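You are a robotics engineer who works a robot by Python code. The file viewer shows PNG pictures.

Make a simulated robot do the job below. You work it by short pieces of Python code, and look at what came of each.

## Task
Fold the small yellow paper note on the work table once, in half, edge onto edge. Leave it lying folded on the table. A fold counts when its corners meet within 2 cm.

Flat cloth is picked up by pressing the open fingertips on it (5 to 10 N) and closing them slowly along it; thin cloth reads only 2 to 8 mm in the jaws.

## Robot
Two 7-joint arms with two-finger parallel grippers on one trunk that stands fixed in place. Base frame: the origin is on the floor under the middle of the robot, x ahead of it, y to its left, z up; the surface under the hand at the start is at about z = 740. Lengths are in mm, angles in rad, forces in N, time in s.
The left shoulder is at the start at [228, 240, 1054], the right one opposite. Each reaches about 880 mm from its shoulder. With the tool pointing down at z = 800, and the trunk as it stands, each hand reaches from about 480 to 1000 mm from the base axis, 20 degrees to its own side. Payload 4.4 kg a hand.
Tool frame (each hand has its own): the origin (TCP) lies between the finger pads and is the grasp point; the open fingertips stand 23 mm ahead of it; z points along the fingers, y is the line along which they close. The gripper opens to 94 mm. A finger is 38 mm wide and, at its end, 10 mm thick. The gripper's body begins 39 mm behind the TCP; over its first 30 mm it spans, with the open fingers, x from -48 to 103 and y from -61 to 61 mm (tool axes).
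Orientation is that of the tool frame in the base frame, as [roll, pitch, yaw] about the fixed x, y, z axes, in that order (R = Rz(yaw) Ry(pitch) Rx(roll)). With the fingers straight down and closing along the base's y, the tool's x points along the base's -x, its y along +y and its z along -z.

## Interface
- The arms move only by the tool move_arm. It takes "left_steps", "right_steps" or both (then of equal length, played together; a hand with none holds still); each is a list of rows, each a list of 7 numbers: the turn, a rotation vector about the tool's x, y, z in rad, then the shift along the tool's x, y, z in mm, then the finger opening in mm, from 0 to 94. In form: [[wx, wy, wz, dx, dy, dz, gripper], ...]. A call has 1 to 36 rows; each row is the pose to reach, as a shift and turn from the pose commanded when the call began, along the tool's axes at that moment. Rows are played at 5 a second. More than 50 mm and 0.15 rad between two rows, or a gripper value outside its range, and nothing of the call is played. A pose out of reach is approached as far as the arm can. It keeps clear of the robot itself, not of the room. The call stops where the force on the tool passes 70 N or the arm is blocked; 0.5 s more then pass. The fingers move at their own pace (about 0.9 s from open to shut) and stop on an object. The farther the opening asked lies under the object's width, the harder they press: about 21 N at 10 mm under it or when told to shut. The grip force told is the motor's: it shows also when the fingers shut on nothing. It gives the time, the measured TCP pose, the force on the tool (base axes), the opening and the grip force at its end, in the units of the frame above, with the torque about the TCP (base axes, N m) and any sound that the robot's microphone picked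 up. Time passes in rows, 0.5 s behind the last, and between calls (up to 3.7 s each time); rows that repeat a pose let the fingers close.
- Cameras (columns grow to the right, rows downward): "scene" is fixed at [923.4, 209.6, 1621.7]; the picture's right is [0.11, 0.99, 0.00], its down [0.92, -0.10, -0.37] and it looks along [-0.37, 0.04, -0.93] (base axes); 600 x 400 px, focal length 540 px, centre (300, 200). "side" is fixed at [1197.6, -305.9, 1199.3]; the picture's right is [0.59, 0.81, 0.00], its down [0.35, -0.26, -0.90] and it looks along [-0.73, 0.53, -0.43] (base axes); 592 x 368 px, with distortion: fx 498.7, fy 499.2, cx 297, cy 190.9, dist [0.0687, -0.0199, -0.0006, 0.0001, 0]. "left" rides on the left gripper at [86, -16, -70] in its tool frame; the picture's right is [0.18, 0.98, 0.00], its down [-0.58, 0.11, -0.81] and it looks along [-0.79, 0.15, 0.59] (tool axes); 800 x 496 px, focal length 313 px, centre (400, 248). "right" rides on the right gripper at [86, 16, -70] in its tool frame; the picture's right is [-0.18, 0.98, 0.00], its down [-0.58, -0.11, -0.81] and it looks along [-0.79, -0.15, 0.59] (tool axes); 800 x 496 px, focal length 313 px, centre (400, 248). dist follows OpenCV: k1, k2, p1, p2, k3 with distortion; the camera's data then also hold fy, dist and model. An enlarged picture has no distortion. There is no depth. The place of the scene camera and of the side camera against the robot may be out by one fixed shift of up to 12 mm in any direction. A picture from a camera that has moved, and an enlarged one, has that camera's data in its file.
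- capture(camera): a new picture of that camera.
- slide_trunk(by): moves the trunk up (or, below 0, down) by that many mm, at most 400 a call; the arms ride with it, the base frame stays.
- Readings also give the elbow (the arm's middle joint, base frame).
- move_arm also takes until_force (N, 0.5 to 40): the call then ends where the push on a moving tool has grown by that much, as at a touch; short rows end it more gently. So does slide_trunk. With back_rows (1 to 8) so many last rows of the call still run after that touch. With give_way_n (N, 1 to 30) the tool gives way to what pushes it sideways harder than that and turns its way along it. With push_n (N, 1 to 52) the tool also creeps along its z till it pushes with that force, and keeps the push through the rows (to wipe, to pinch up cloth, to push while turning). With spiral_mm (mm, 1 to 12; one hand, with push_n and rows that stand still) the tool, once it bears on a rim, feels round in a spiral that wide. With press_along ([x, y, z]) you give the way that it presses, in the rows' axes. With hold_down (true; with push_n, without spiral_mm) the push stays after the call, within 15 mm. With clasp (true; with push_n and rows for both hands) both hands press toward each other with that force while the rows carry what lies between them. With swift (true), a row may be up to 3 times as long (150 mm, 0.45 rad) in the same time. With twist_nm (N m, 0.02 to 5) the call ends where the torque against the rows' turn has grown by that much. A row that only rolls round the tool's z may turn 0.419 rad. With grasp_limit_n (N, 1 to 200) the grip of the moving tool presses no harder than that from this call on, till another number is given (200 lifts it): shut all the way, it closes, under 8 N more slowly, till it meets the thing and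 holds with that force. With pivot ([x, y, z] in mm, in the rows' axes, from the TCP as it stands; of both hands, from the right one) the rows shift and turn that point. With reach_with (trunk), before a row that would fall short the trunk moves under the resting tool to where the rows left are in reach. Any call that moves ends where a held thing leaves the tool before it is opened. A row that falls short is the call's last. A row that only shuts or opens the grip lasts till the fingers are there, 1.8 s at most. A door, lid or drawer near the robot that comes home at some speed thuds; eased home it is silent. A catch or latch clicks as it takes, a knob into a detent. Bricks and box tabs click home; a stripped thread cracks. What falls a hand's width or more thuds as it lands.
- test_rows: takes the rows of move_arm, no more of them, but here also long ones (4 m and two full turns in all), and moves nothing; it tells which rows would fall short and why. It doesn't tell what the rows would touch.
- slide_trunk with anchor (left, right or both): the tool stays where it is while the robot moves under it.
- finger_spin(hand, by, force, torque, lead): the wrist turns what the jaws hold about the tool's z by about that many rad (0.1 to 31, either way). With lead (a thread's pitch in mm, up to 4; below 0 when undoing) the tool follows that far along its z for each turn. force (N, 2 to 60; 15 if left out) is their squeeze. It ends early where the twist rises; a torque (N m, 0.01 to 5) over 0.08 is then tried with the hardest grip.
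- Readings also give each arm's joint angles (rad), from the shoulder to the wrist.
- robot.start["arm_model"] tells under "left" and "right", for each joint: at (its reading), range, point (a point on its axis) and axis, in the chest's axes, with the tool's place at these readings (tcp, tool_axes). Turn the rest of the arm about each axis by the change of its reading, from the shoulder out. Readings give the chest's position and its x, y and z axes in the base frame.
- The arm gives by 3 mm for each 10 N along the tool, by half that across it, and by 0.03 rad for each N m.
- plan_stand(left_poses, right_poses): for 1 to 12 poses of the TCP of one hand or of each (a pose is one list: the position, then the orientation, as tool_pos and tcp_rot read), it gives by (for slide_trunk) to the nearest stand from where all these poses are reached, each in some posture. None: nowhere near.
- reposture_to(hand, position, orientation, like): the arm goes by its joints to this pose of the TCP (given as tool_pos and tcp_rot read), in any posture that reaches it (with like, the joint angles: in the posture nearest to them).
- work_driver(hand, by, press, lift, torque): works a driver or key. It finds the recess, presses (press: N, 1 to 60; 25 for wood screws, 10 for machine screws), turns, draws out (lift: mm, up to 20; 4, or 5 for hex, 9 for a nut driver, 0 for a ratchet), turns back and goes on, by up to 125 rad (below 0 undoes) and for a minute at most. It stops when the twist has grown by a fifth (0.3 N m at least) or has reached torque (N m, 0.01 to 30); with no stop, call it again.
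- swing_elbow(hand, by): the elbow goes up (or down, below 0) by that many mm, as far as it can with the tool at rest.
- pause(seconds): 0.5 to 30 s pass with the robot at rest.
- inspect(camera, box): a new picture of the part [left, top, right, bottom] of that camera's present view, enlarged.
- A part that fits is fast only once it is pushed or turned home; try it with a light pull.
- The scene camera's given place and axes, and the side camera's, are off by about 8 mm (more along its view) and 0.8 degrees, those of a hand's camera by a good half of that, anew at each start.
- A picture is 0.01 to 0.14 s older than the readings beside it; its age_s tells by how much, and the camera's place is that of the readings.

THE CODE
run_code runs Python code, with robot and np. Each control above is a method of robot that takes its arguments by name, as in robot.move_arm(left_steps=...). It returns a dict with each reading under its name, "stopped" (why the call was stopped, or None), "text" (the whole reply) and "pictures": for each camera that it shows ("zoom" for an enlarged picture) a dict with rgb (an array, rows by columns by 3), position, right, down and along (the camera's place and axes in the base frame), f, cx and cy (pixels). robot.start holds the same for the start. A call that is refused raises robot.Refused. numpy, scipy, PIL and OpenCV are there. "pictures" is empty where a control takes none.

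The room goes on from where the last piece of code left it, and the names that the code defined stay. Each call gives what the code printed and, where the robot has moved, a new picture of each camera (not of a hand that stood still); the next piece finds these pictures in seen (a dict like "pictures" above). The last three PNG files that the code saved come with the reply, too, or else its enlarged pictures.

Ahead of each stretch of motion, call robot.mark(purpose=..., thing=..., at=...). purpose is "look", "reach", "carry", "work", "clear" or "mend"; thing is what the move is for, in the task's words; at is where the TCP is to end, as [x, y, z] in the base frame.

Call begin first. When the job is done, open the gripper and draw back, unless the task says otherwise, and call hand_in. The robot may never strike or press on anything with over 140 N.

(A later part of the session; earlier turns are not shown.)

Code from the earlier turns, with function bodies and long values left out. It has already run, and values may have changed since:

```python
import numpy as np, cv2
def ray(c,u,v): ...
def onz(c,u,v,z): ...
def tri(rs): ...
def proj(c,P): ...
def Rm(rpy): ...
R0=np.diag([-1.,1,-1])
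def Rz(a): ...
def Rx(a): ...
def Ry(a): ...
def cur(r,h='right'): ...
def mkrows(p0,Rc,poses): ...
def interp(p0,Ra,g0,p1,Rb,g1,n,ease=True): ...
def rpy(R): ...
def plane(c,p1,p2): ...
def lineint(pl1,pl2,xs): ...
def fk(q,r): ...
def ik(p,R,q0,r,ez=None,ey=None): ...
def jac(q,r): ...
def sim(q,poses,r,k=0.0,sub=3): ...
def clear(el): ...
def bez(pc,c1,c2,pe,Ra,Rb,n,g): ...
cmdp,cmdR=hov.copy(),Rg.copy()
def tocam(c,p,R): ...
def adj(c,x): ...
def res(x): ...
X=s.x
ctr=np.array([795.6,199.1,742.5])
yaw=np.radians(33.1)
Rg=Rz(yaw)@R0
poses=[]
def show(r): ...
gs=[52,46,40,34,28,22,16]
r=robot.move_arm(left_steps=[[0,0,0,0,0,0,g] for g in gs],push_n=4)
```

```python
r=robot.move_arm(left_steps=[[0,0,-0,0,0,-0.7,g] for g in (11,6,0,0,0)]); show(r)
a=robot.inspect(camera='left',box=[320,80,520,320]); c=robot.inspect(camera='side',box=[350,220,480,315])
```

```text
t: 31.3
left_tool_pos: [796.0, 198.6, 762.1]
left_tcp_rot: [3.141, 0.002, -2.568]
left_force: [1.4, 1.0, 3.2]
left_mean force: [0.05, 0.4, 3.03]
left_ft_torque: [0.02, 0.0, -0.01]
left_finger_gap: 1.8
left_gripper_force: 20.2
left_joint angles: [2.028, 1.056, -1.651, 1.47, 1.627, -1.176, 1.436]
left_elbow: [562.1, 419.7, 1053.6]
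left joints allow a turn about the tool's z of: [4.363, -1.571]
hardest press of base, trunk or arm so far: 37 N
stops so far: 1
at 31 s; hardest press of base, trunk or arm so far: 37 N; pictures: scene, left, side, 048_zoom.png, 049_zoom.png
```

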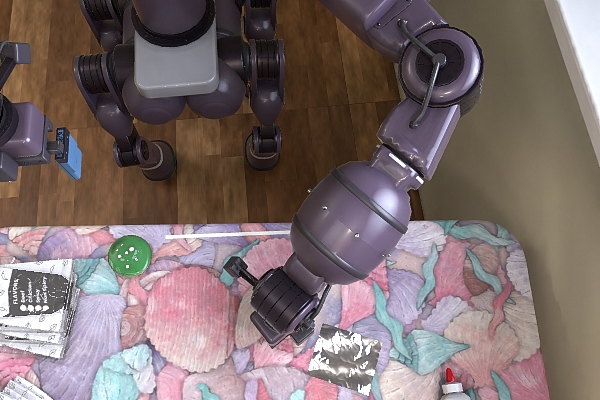

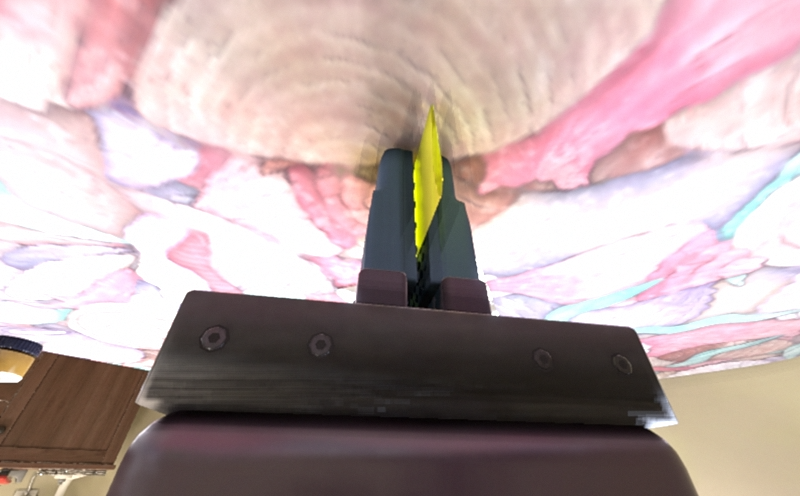

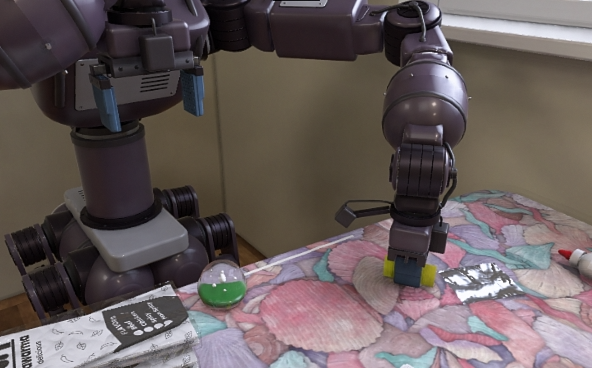

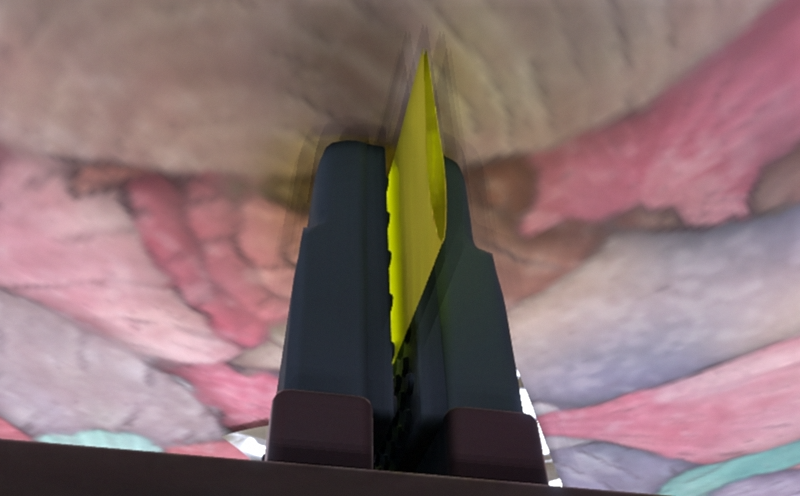

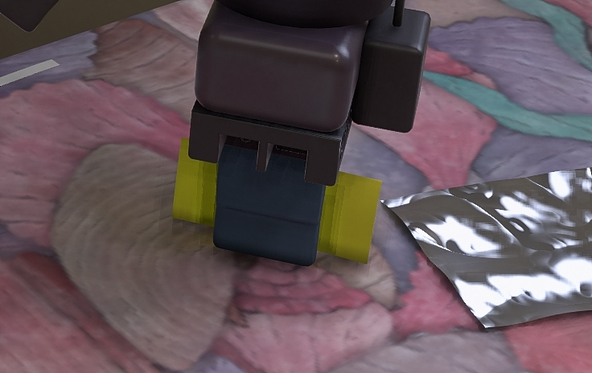

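```python
U=Rz(yaw)@np.array([1.,0,0]); V=Rz(yaw)@np.array([0,1.,0]); Zu=np.array([0,0,1.])
cmdp=np.array([795.8,198.8,761.3]); cmdR=Rg.copy()
T0=cmdp-23*Zu; th=np.radians(32); TAB=740.0
T1=np.array([795.8,198.8,0])-12*U-45*V; T1[2]=TAB+2+11*np.sin(th)
poses=[];n=12
for i in range(1,n+1):
    t=i/n; s=0.5-0.5*np.cos(np.pi*np.clip((t-0.08)/0.84,0,1))
    T=T0+(T1-T0)*s; T[2]=T0[2]+(T1[2]-T0[2])*t+13*np.sin(np.pi*t**0.75)
    R=Rg@Rx(th*s); poses.append((T-23*R[:,2],R,0))
rows=mkrows(cmdp,cmdR,poses)
q=np.array(r['left_joint angles'])
print([fk(ik(poses[-1][0],poses[-1][1],q,r,ez=ez)[0],r)[0][3] for ez in (950,1000,1050)])
t=robot.test_rows(left_steps=rows); print(t['text'])
if 'every row' in t['text']:
    robot.mark(purpose='carry',thing='folded yellow paper note',at=poses[-1][0].tolist())
    r=robot.move_arm(left_steps=rows); show(r); cmdp,cmdR=poses[-1][0].copy(),poses[-1][1].copy(); print(cmdp,rpy(cmdR))
    a=robot.inspect(camera='left',box=[280,60,560,320]); c=robot.inspect(camera='side',box=[320,220,450,315])
```

```text
[array([506.52, 472.83, 950.  ]), array([ 521.07,  472.93, 1000.  ]), array([ 535.98,  461.61, 1050.  ])]
every row is in reach
t: 34.0
left_tool_pos: [803.7, 164.9, 768.3]
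left_tcp_rot: [-2.585, 0.001, -2.566]
left_force: [0.3, -0.5, -0.9]
left_ft_torque: [0.03, 0.02, 0.0]
left_finger_gap: 1.8
left_gripper_force: 20.6
left_joint angles: [1.864, 1.171, -1.501, 1.613, 1.592, -0.653, 1.412]
left_elbow: [529.7, 466.9, 1032.8]
left joints allow a turn about the tool's z of: [4.363, -1.571]
hardest press of base, trunk or arm so far: 37 N
stops so far: 1
[803.67 164.76 767.33] [-2.5830872929516078, 2.220446049250313e-16, -2.5638886711796705]
at 34 s; hardest press of base, trunk or arm so far: 37 N; pictures: scene, left, side, 053_zoom.png, 054_zoom.png
```

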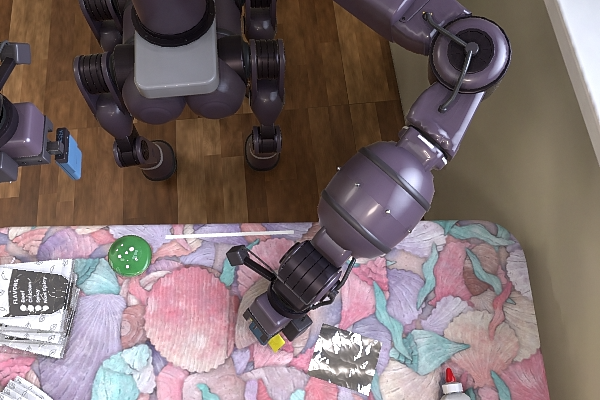

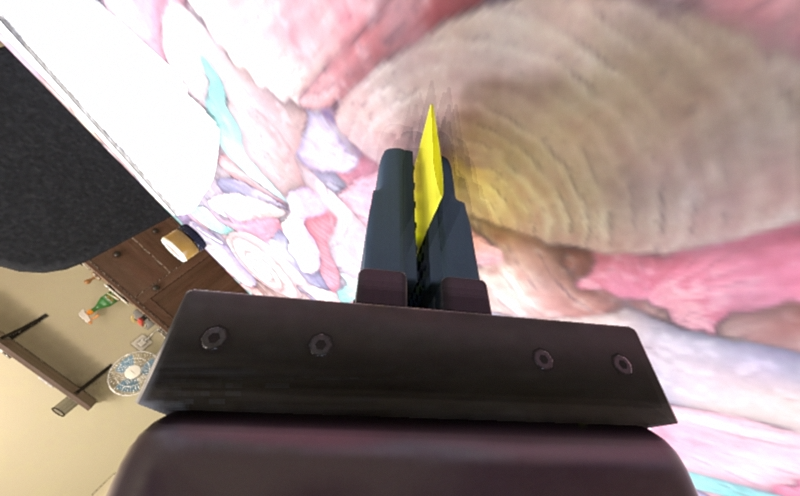

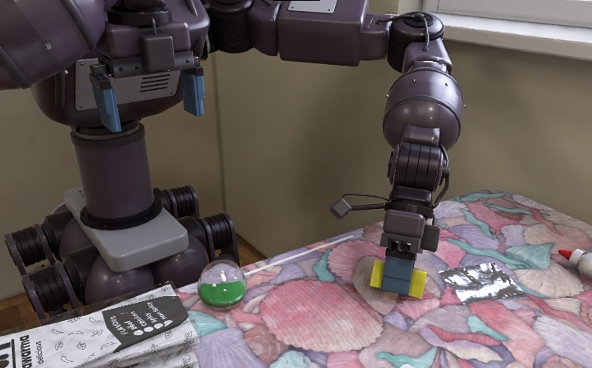

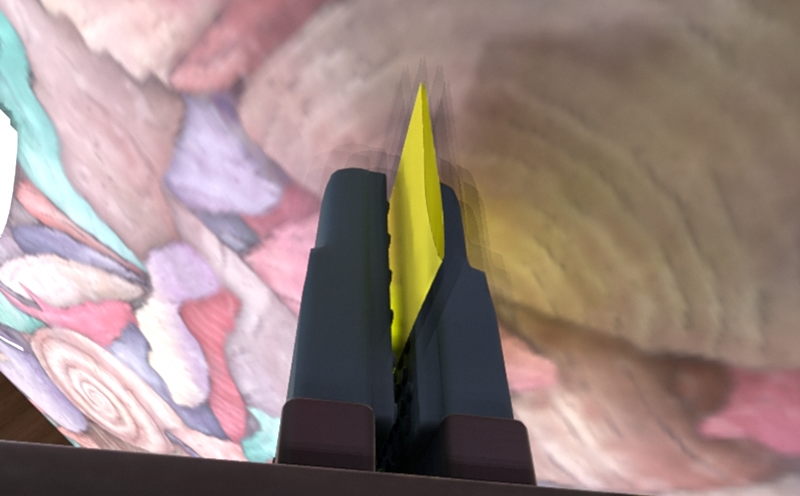

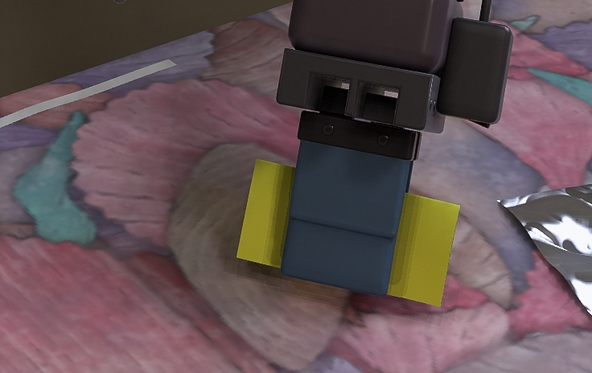

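```python
poses=[(cmdp-cmdR[:,1]*(g-1.8)/2,cmdR,g) for g in (6,11,16,21,26)]
robot.mark(purpose='carry',thing='folded yellow paper note',at=poses[-1][0].tolist())
r=robot.move_arm(left_steps=mkrows(cmdp,cmdR,poses)); show(r); cmdp=poses[-1][0].copy()
a=robot.inspect(camera='left',box=[280,60,560,320]); c=robot.inspect(camera='side',box=[320,220,450,315])
```

```text
t: 35.3
left_tool_pos: [808.8, 155.9, 776.1]
left_tcp_rot: [-2.586, -0.001, -2.566]
left_force: [0.3, 0.2, -0.4]
left_ft_torque: [0.0, 0.01, 0.0]
left_finger_gap: 26.1
left_gripper_force: 0.2
left_joint angles: [1.878, 1.152, -1.494, 1.597, 1.593, -0.672, 1.419]
left_elbow: [537.0, 461.7, 1033.4]
left joints allow a turn about the tool's z of: [4.363, -1.571]
hardest press of base, trunk or arm so far: 37 N
stops so far: 1
at 35 s; hardest press of base, trunk or arm so far: 37 N; pictures: scene, left, side, 057_zoom.png, 058_zoom.png
```

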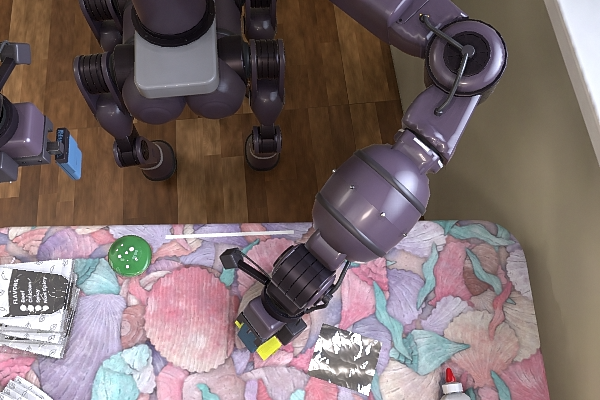

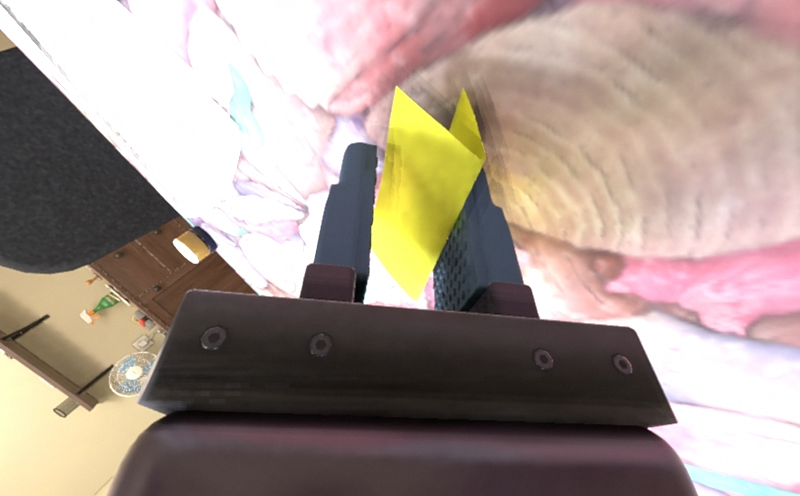

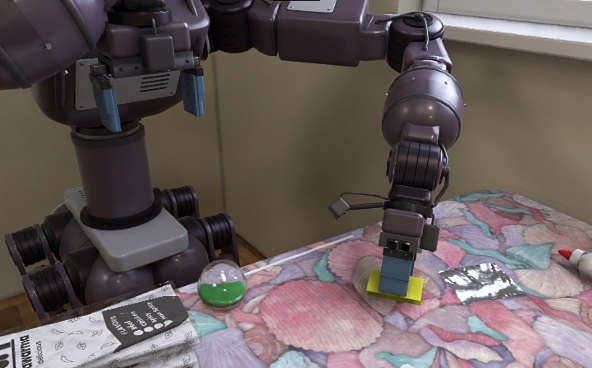

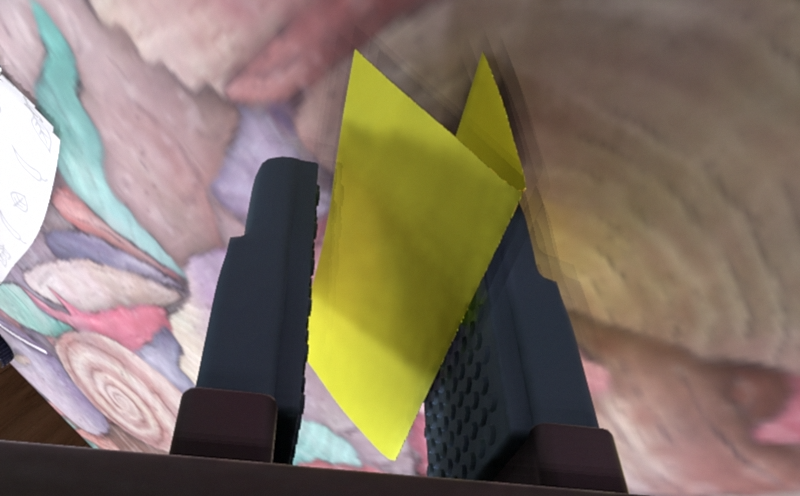

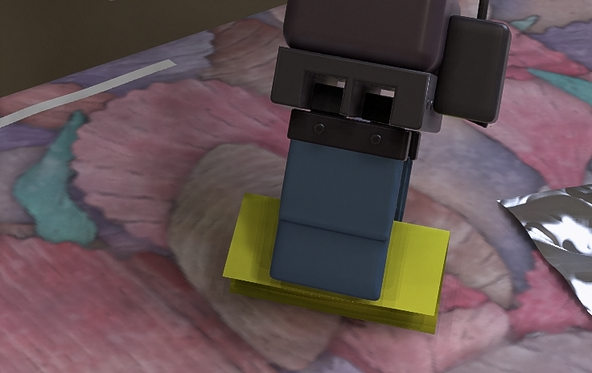

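```python
O=np.array([795.8,198.8,0])
def uvz(P): return np.array([(P-O)@U,(P-O)@V,P[2]])
def W(u,v,z): return O+u*U+v*V+z*Zu
Lt=cmdp+cmdR@np.array([0,13,23]); print('lower inner tip',uvz(Lt))
l=uvz(Lt)
# path of the lower finger's inner tip edge: (dv, dz, tilt deg, gap)
path=[(3,0,32,31),(8,0,32,37),(15,0.5,32,44),(23,1.5,31,50),(31,4,29,54),(37,10,25,54),(41,18,19,54),(42,26,12,50),(42,31,6,42),(41,33,2,34),(40,33,0,28)]
poses=[]
for dv,dz,t,g in path:
    R=Rg@Rx(np.radians(t)); tip=W(l[0],l[1]+dv,l[2]+dz)
    p=tip-R@np.array([0,g/2,23]); poses.append((p,R,g)); print(uvz(p),'upper tip',uvz(p+R@np.array([0,-g/2,23])))
rows=mkrows(cmdp,cmdR,poses)
t=robot.test_rows(left_steps=rows); print(t['text'])
if 'every row' in t['text']:
    robot.mark(purpose='clear',thing='folded yellow paper note',at=poses[-1][0].tolist())
    r=robot.move_arm(left_steps=rows); show(r); cmdp,cmdR=poses[-1][0].copy(),poses[-1][1].copy()
    a=robot.inspect(camera='left',box=[240,20,580,280]); c=robot.inspect(camera='side',box=[340,230,450,315])
```

```text
lower inner tip [-12.   -44.24 747.35]
[-12.   -42.19 775.07] upper tip [-12.   -67.53 763.78]
[-12.   -39.74 776.66] upper tip [-12.   -67.61 766.96]
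[-12.   -35.71 779.02] upper tip [-12.   -66.55 771.17]
[-12.   -30.82 781.44] upper tip [-12.  -64.1 774.6]
[-12.   -25.7  784.56] upper tip [-12.   -60.47 777.53]
[-12.   -21.99 789.61] upper tip [-12.   -56.18 780.17]
[-12.   -21.28 795.89] upper tip [-12.   -54.29 782.93]
[-12.   -21.91 801.05] upper tip [-12.   -51.14 783.75]
[-12.   -20.72 803.42] upper tip [-12.   -44.01 782.74]
[-12.   -19.42 803.93] upper tip [-12.   -37.22 781.54]
[-12.   -18.24 803.35] upper tip [-12.   -32.24 780.35]
every row is in reach
t: 38.0
left_tool_pos: [795.8, 176.6, 804.9]
left_tcp_rot: [3.141, -0.004, -2.566]
left_force: [0.0, 0.3, -0.7]
left_ft_torque: [0.05, 0.0, -0.01]
left_finger_gap: 28.5
left_gripper_force: 0.0
left_joint angles: [2.084, 1.049, -1.625, 1.496, 1.655, -1.248, 1.471]
left_elbow: [565.1, 411.2, 1074.1]
left joints allow a turn about the tool's z of: [4.363, -1.571]
hardest press of base, trunk or arm so far: 37 N
stops so far: 1
at 38 s; hardest press of base, trunk or arm so far: 37 N; pictures: scene, left, side, 062_zoom.png, 063_zoom.png
```

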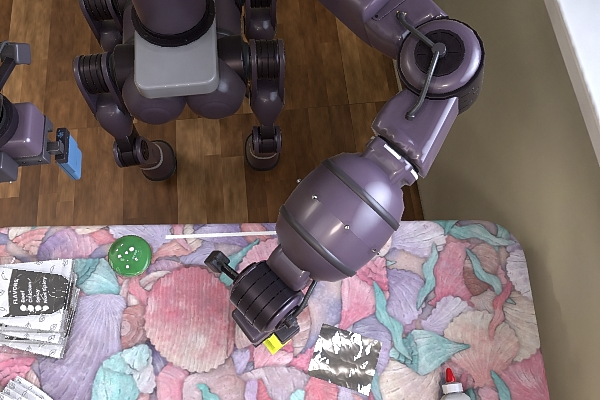

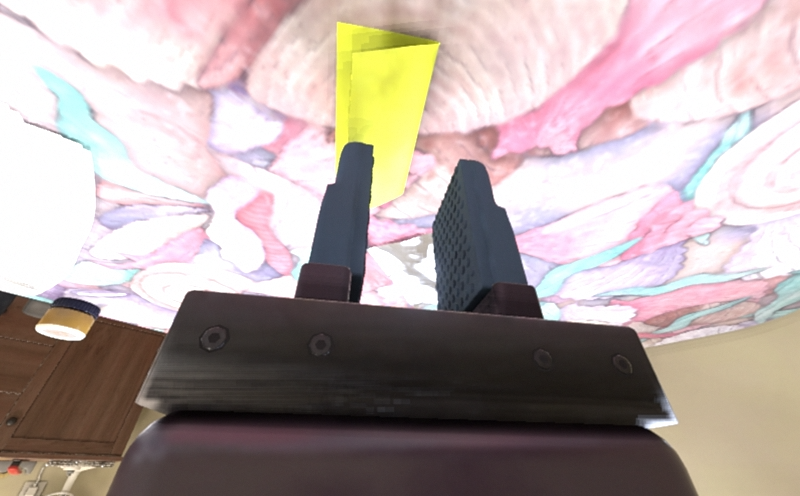

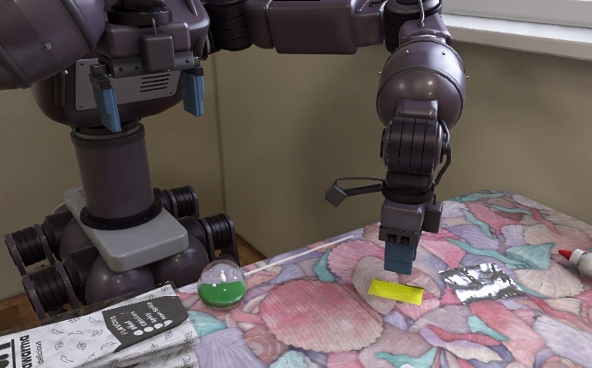

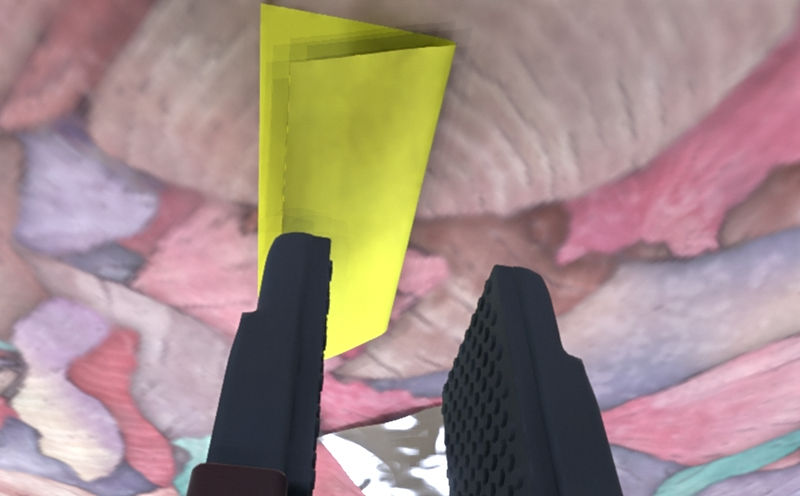

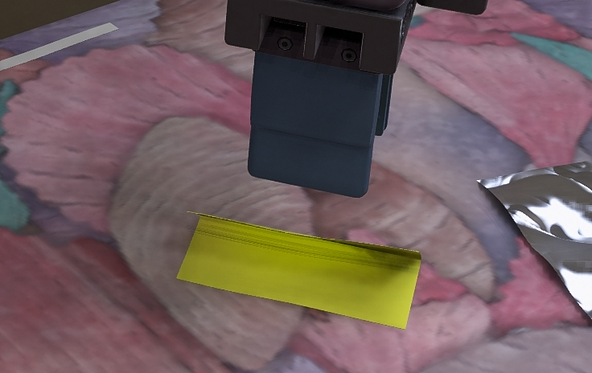

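```python
def calL(c,r):
    p,R=cur(r,'left'); t=adj(tocam(c,p,R),X[0:6])
    return dict(t,position=p+R@t['position'],right=R@t['right'],down=R@t['down'],along=R@t['along'])
def calR(c,r):
    p,R=cur(r,'right'); t=adj(tocam(c,p,R),X[6:12])
    return dict(t,position=p+R@t['position'],right=R@t['right'],down=R@t['down'],along=R@t['along'])
A=calL(a['pictures']['zoom'],r); D=adj(c['pictures']['zoom'],X[18:24])
for n,pa,pd in (('low near',(261,3),(177,278)),('top near',(290,61),(186,211)),('crease far',(387,330),(422,255))):
    P,e=tri([ray(A,*pa),ray(D,*pd)]); print(n,uvz(P),np.round(e,1))
for n,pa in (('low near',(261,3)),('crease near',(456,44)),('crease far',(387,330))): print(n,uvz(onz(A,*pa,742.5)))
print('low far',uvz(onz(D,406,329,742.5)))
b=robot.inspect(camera='right',box=[600,50,740,170])
```

```text
low near [-51.7  -52.24 743.61] [1.2 1.2]
top near [-51.79 -44.81 765.53] [1.3 1.3]
crease far [ 23.59 -14.06 744.93] [1.3 1.3]
low near [-52.49 -52.77 742.5 ]
crease near [-52.42 -15.26 742.5 ]
crease far [ 24.33 -14.41 742.5 ]
low far [ 24.56 -50.47 742.5 ]
at 38 s; hardest press of base, trunk or arm so far: 37 N; pictures: 065_zoom.png
```

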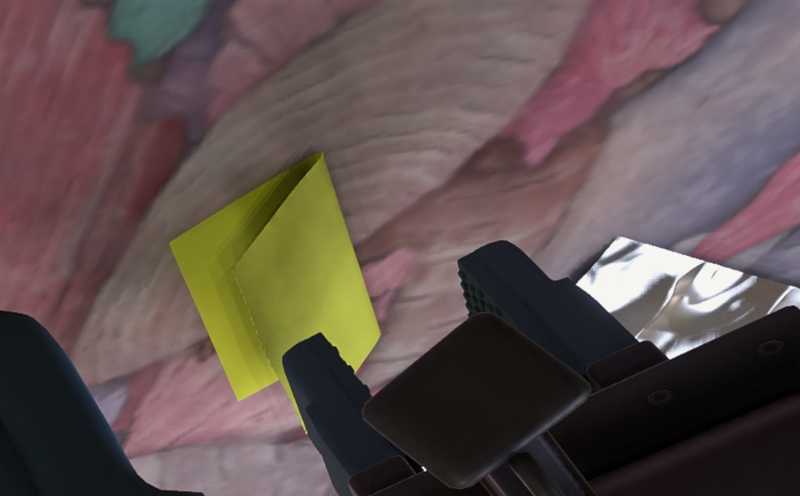

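```python
cu=uvz(cmdp); print(cu)
tu,tv=-34.5,-17
poses=[(W(cu[0]+(tu-cu[0])*f,cu[1]+(tv-cu[1])*f,z),Rg,g) for f,z,g in ((0.15,801,18),(0.45,796,8),(0.78,790,0),(0.95,783,0),(1,777,0),(1,772,0),(1,768,0),(1,766,0))]
robot.mark(purpose='work',thing='crease of the yellow paper note',at=W(tu,tv,763).tolist())
r=robot.move_arm(left_steps=mkrows(cmdp,cmdR,poses)); cmdp=poses[-1][0].copy()
print(r['left_tool_pos'],r['left_force'])
r=robot.move_arm(left_steps=[[0,0,0,0,0,0,0]]*8,push_n=25); show(r)
a=robot.inspect(camera='left',box=[280,80,560,300]); c=robot.inspect(camera='side',box=[340,230,450,315]); b=robot.inspect(camera='right',box=[600,50,740,170])
```

```text
[-12.   -18.24 803.35]
[776.5, 165.4, 767.0] [0.6, 0.5, 0.1]
t: 41.6
left_tool_pos: [776.1, 164.9, 763.8]
left_tcp_rot: [-3.138, 0.002, -2.566]
left_force: [-5.2, 3.7, 23.8]
left_mean force: [-4.02, 2.39, 20.14]
left_ft_torque: [0.04, 0.03, -0.01]
left_finger_gap: 0.2
left_gripper_force: 14.8
left_joint angles: [2.021, 1.023, -1.63, 1.531, 1.585, -1.189, 1.539]
left_elbow: [569.4, 410.6, 1056.6]
left joints allow a turn about the tool's z of: [4.538, -1.396]
hardest press of base, trunk or arm so far: 37 N
stops so far: 1
at 42 s; hardest press of base, trunk or arm so far: 37 N; pictures: scene, left, side, 068_zoom.png, 069_zoom.png, 070_zoom.png
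```

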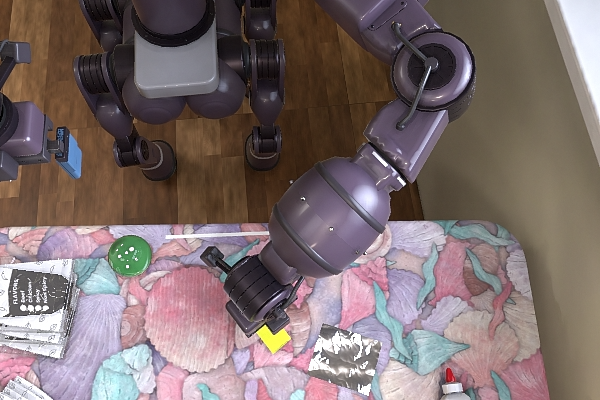

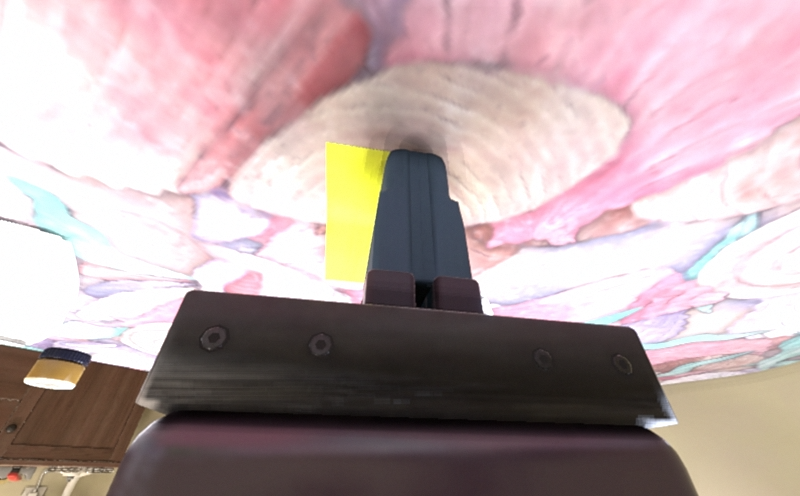

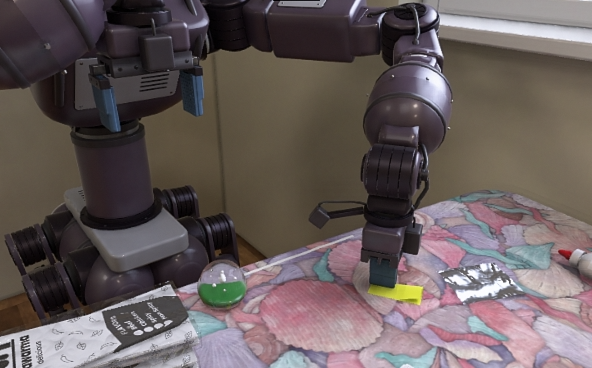

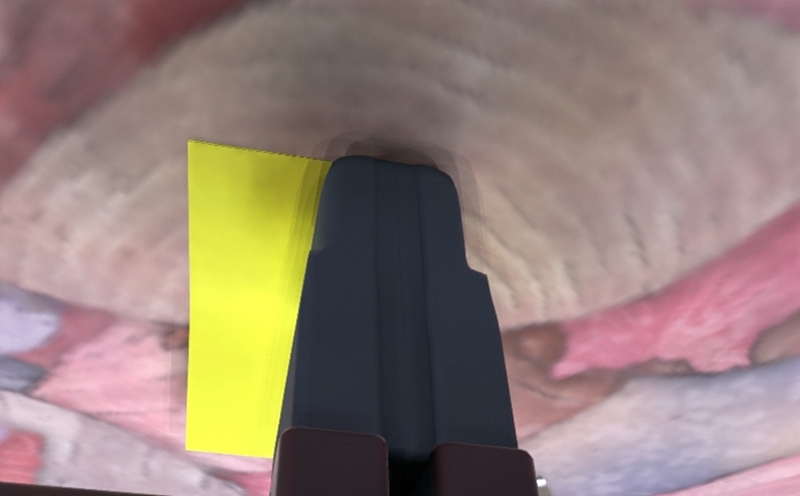

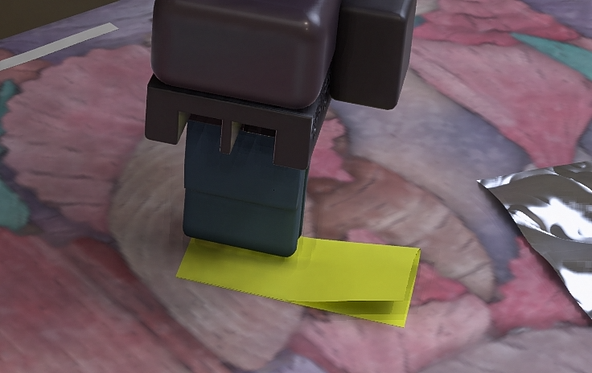

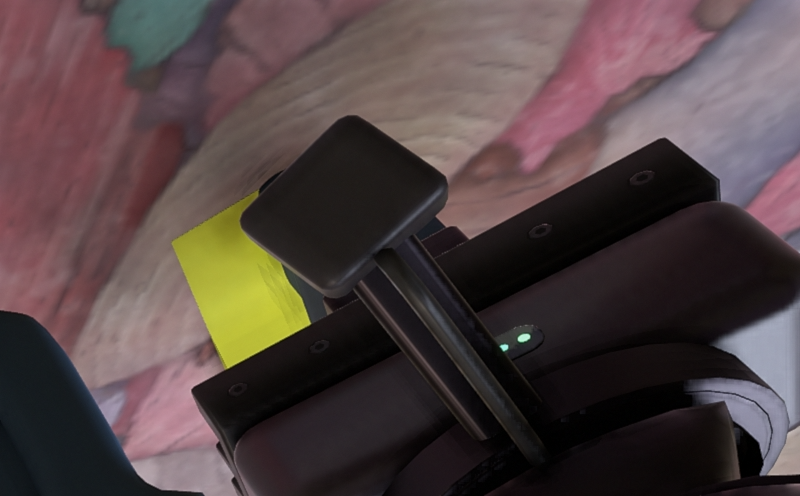

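```python
robot.mark(purpose='work',thing='crease of the yellow paper note',at=W(6,-17,763).tolist())
rows=[[0,0,0,-du,0,-dz,0] for du,dz in ((0,5),(0,11),(0,17),(4,23),(14,26),(26,27),(35,26))]
r=robot.move_arm(left_steps=rows); show(r); print(uvz(np.array(r['left_tool_pos'])))
a=robot.inspect(camera='left',box=[280,20,560,240]); c=robot.inspect(camera='side',box=[340,230,450,315]); b=robot.inspect(camera='right',box=[600,50,740,170])
```

```text
t: 44.2
left_tool_pos: [805.7, 185.7, 778.8]
left_tcp_rot: [3.141, 0.0, -2.566]
left_force: [0.8, -0.7, 0.5]
left_ft_torque: [0.02, -0.03, 0.02]
left_finger_gap: 0.2
left_gripper_force: 14.7
left_joint angles: [2.025, 1.025, -1.597, 1.435, 1.621, -1.23, 1.435]
left_elbow: [570.1, 414.0, 1053.8]
left joints allow a turn about the tool's z of: [4.363, -1.571]
hardest press of base, trunk or arm so far: 37 N
stops so far: 1
[  1.14 -16.38 778.8 ]
at 44 s; hardest press of base, trunk or arm so far: 37 N; pictures: scene, left, side, 073_zoom.png, 074_zoom.png, 075_zoom.png
```

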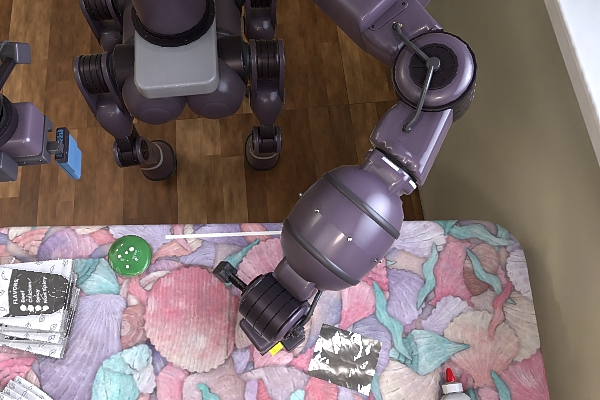

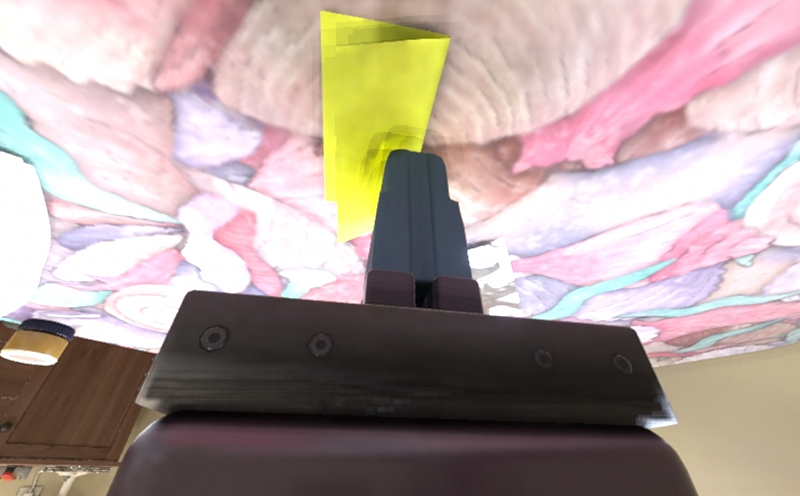

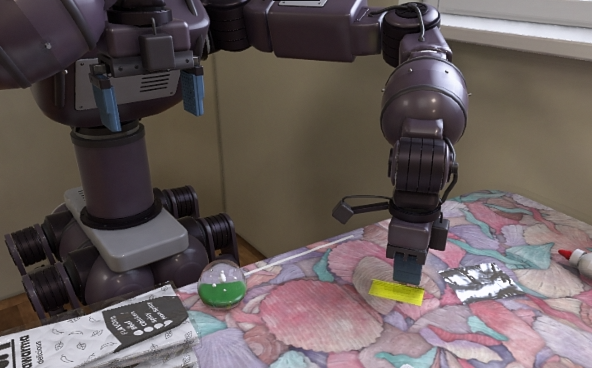

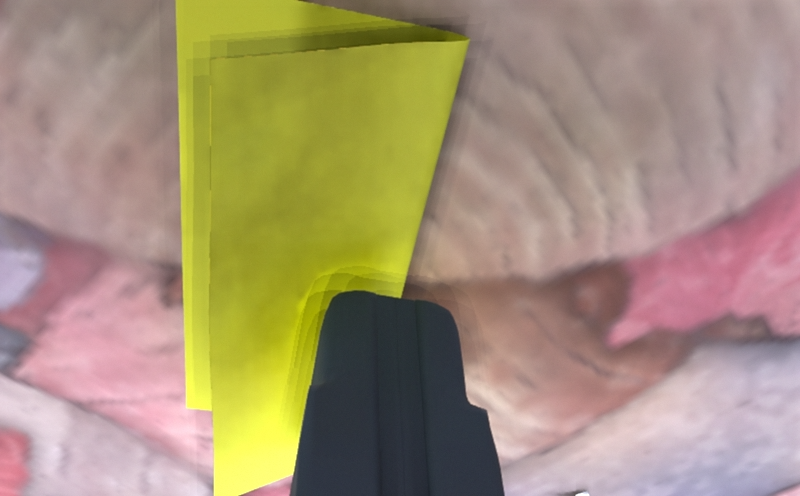

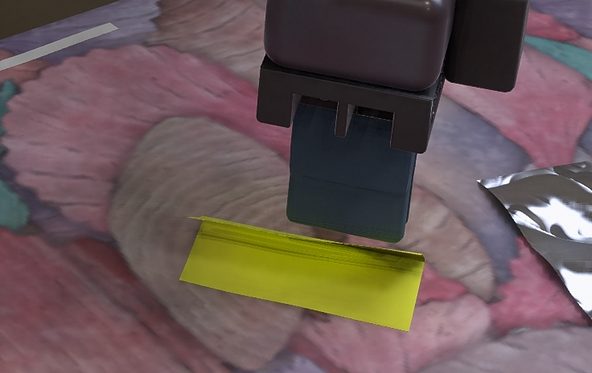

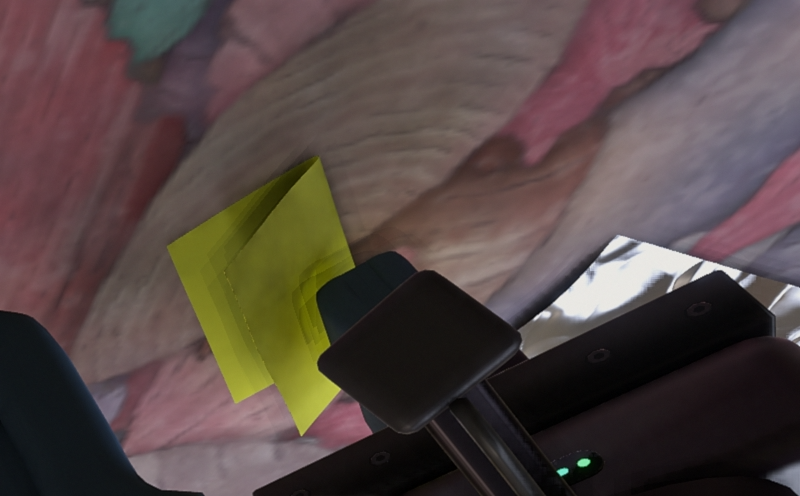

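```python
A=calL(a['pictures']['zoom'],r); D=adj(c['pictures']['zoom'],X[18:24]); B=calR(b['pictures']['zoom'],r)
Pl,e=tri([ray(B,167,246),ray(D,179,281)]);print('low near',uvz(Pl),e)
Pt,e=tri([ray(A,210,59),ray(B,225,271),ray(D,187,217)]);print('top near',uvz(Pt),e, np.linalg.norm(Pt-Pl))
Pl,e=tri([ray(A,186,409),ray(B,234,403),ray(D,409,331)]);print('low far',uvz(Pl),e)
P,e=tri([ray(A,468,41),ray(B,318,156)]);print('crease near',uvz(P),e,uvz(onz(A,468,41,742.5)),uvz(onz(A,402,297,742.5)))
z1=robot.inspect(camera='left',box=[385,5,485,67]); z2=robot.inspect(camera='side',box=[395,275,435,310])
```

```text
low near [-49.8  -53.27 743.76] [np.float64(0.24585096055416755), np.float64(0.24585096055422348)]
top near [-50.18 -46.1  764.71] [np.float64(0.3592792500349408), np.float64(0.24042200626226848), np.float64(0.34830202636557794)] 22.142003195868178
low far [ 25.41 -52.62 742.96] [np.float64(0.27470125106067517), np.float64(0.7820731531890716), np.float64(0.5899859953193451)]
crease near [-49.97 -15.75 743.12] [np.float64(0.25333214430129836), np.float64(0.2533321443013707)] [-49.76 -15.36 742.5 ] [ -9.34 -14.59 742.5 ]
at 44 s; hardest press of base, trunk or arm so far: 37 N; pictures: 077_zoom.png, 078_zoom.png
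```

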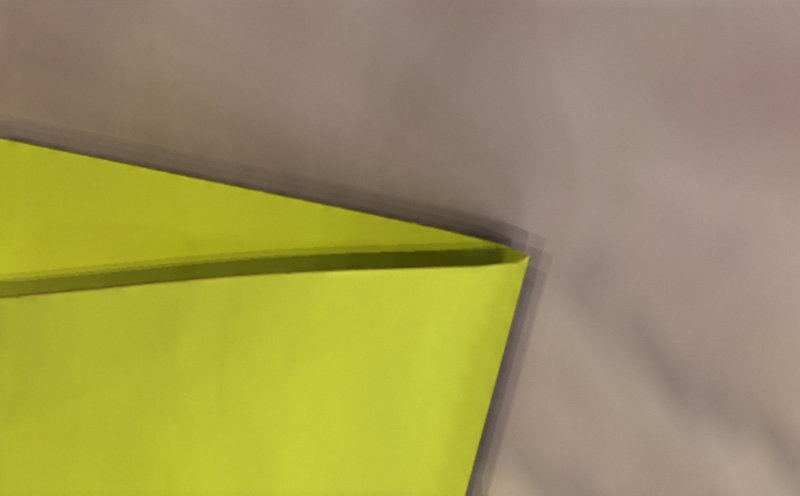

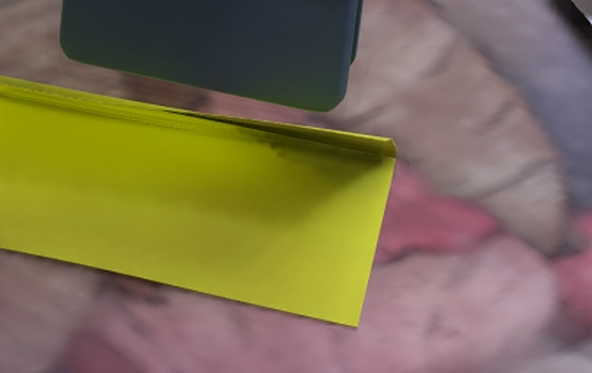

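```python
cmdp=np.array(r['left_tool_pos'])-np.array([0,0,0.8]); cu=uvz(cmdp)
tu,tv=8.0,-19.5
poses=[(W(cu[0]+(tu-cu[0])*f,cu[1]+(tv-cu[1])*f,z),Rg,0) for f,z in ((0.5,777.5),(0.95,776),(1,772),(1,768),(1,765.5))]
robot.mark(purpose='work',thing='crease of the yellow paper note',at=W(tu,tv,763).tolist())
r=robot.move_arm(left_steps=mkrows(cmdp,cmdR,poses)); cmdp=poses[-1][0].copy()
print(r['left_tool_pos'],r['left_force'])
r=robot.move_arm(left_steps=[[0,0,0,0,0,0,0]]*14,push_n=42); show(r); print(uvz(np.array(r['left_tool_pos'])))
a=robot.inspect(camera='left',box=[280,0,560,220]); c=robot.inspect(camera='side',box=[360,255,440,315]); z1=robot.inspect(camera='left',box=[400,0,500,62])
```

```text
[812.8, 186.8, 768.0] [-0.3, 0.1, 0.5]
t: 49.0
left_tool_pos: [812.5, 186.2, 764.4]
left_tcp_rot: [-3.139, 0.002, -2.564]
left_force: [-6.0, 6.8, 41.5]
left_mean force: [-5.73, 5.89, 34.26]
left_ft_torque: [0.04, 0.28, -0.06]
left_finger_gap: 0.2
left_gripper_force: 15.0
left_joint angles: [1.988, 0.991, -1.58, 1.367, 1.611, -1.216, 1.398]
left_elbow: [572.8, 403.2, 1042.2]
left joints allow a turn about the tool's z of: [4.363, -1.571]
hardest press of base, trunk or arm so far: 37 N
stops so far: 1
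[  7.11 -19.68 764.4 ]
at 49 s; hardest press of base, trunk or arm so far: 37 N; pictures: scene, right, left, side, 081_zoom.png, 082_zoom.png, 083_zoom.png
```

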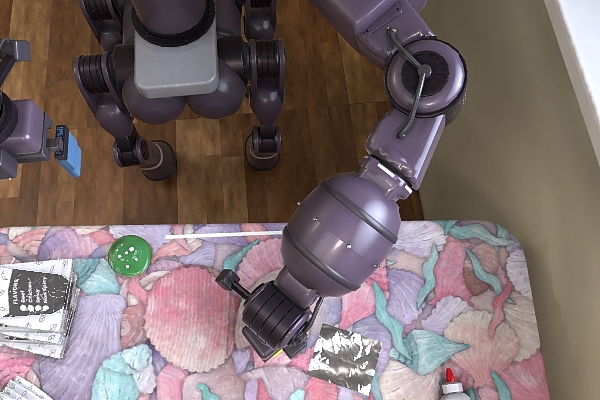

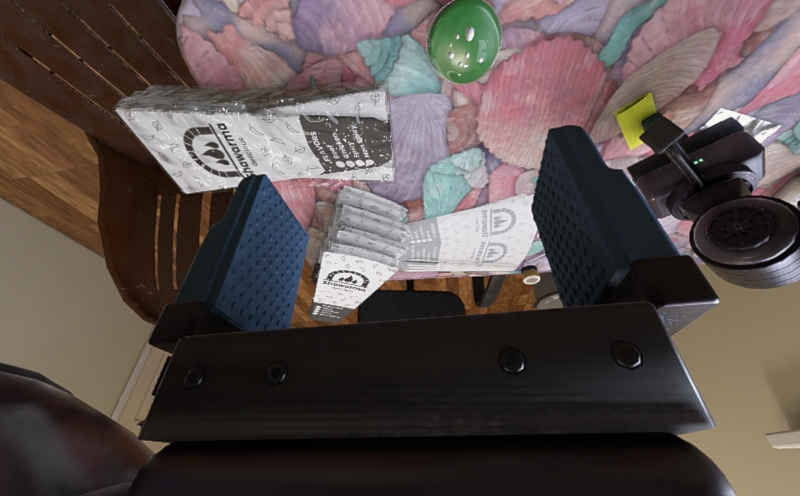

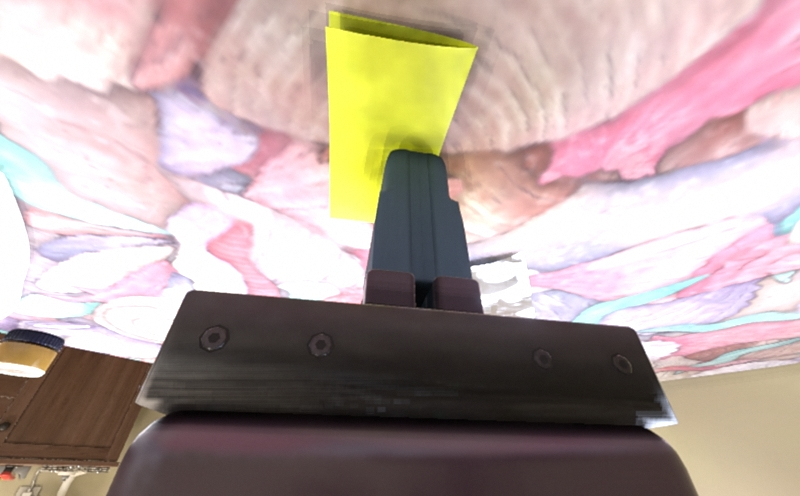

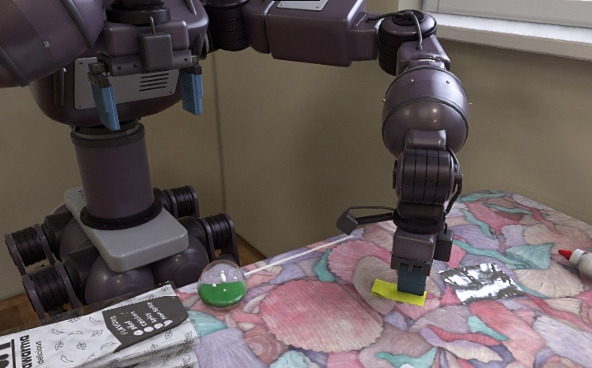

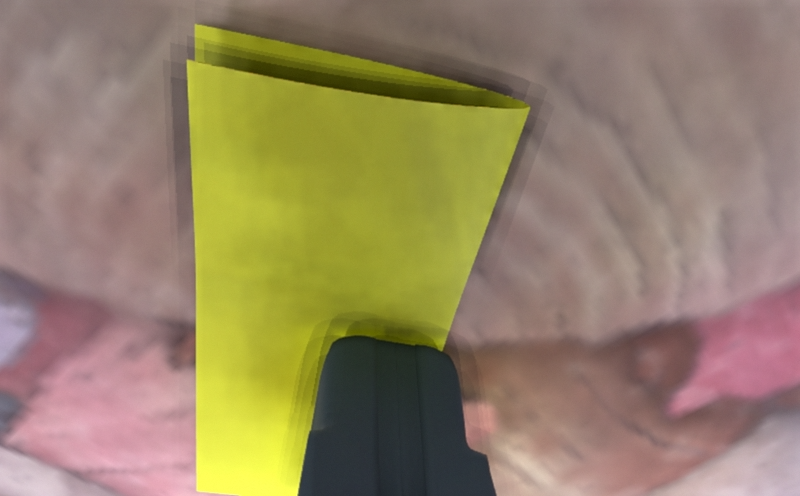

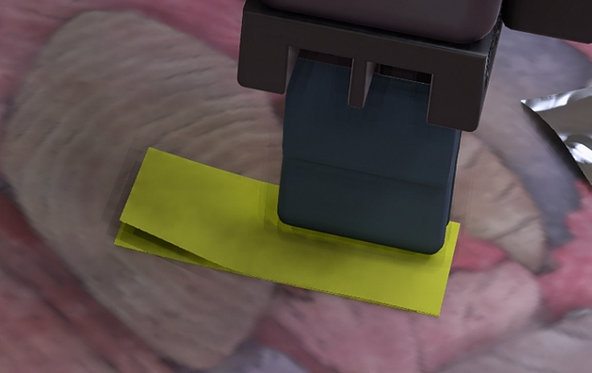

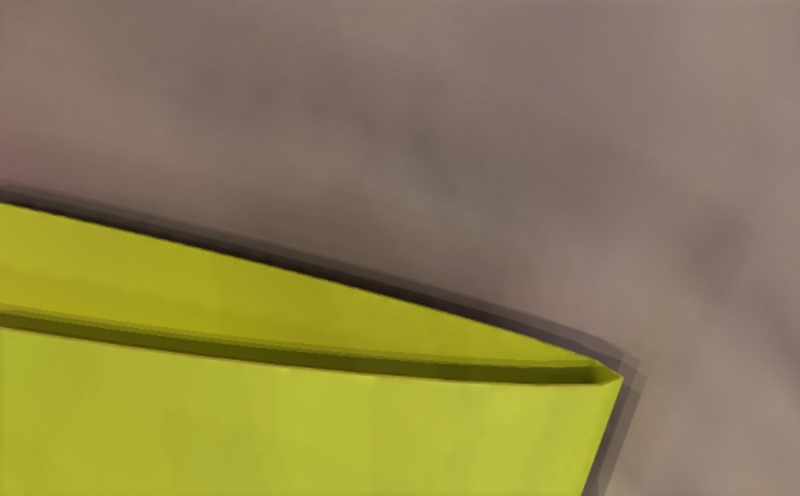

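```python
robot.mark(purpose='clear',thing='crease of the yellow paper note',at=W(2,-17,782).tolist())
rows=[[0,0,0,-du,dv,-dz,0] for du,dv,dz in ((0,0,6),(0,0,13),(0,0,20),(0,0,27),(-2,1,33),(-5,2,36))]
r=robot.move_arm(left_steps=rows); show(r); print(uvz(np.array(r['left_tool_pos'])))
a=robot.inspect(camera='left',box=[280,0,560,260]); c=robot.inspect(camera='side',box=[340,230,450,315]); b=robot.inspect(camera='right',box=[600,50,740,170])
```

```text
t: 50.7
left_tool_pos: [810.4, 186.3, 779.0]
left_tcp_rot: [-3.141, 0.003, -2.566]
left_force: [0.4, -0.1, -0.2]
left_ft_torque: [0.0, 0.01, 0.0]
left_finger_gap: 0.2
left_gripper_force: 14.4
left_joint angles: [2.009, 1.021, -1.566, 1.419, 1.609, -1.248, 1.426]
left_elbow: [567.4, 412.2, 1053.1]
left joints allow a turn about the tool's z of: [4.363, -1.571]
hardest press of base, trunk or arm so far: 37 N
stops so far: 1
[  5.4  -18.44 779.  ]
at 51 s; hardest press of base, trunk or arm so far: 37 N; pictures: scene, left, side, 086_zoom.png, 087_zoom.png, 088_zoom.png
```

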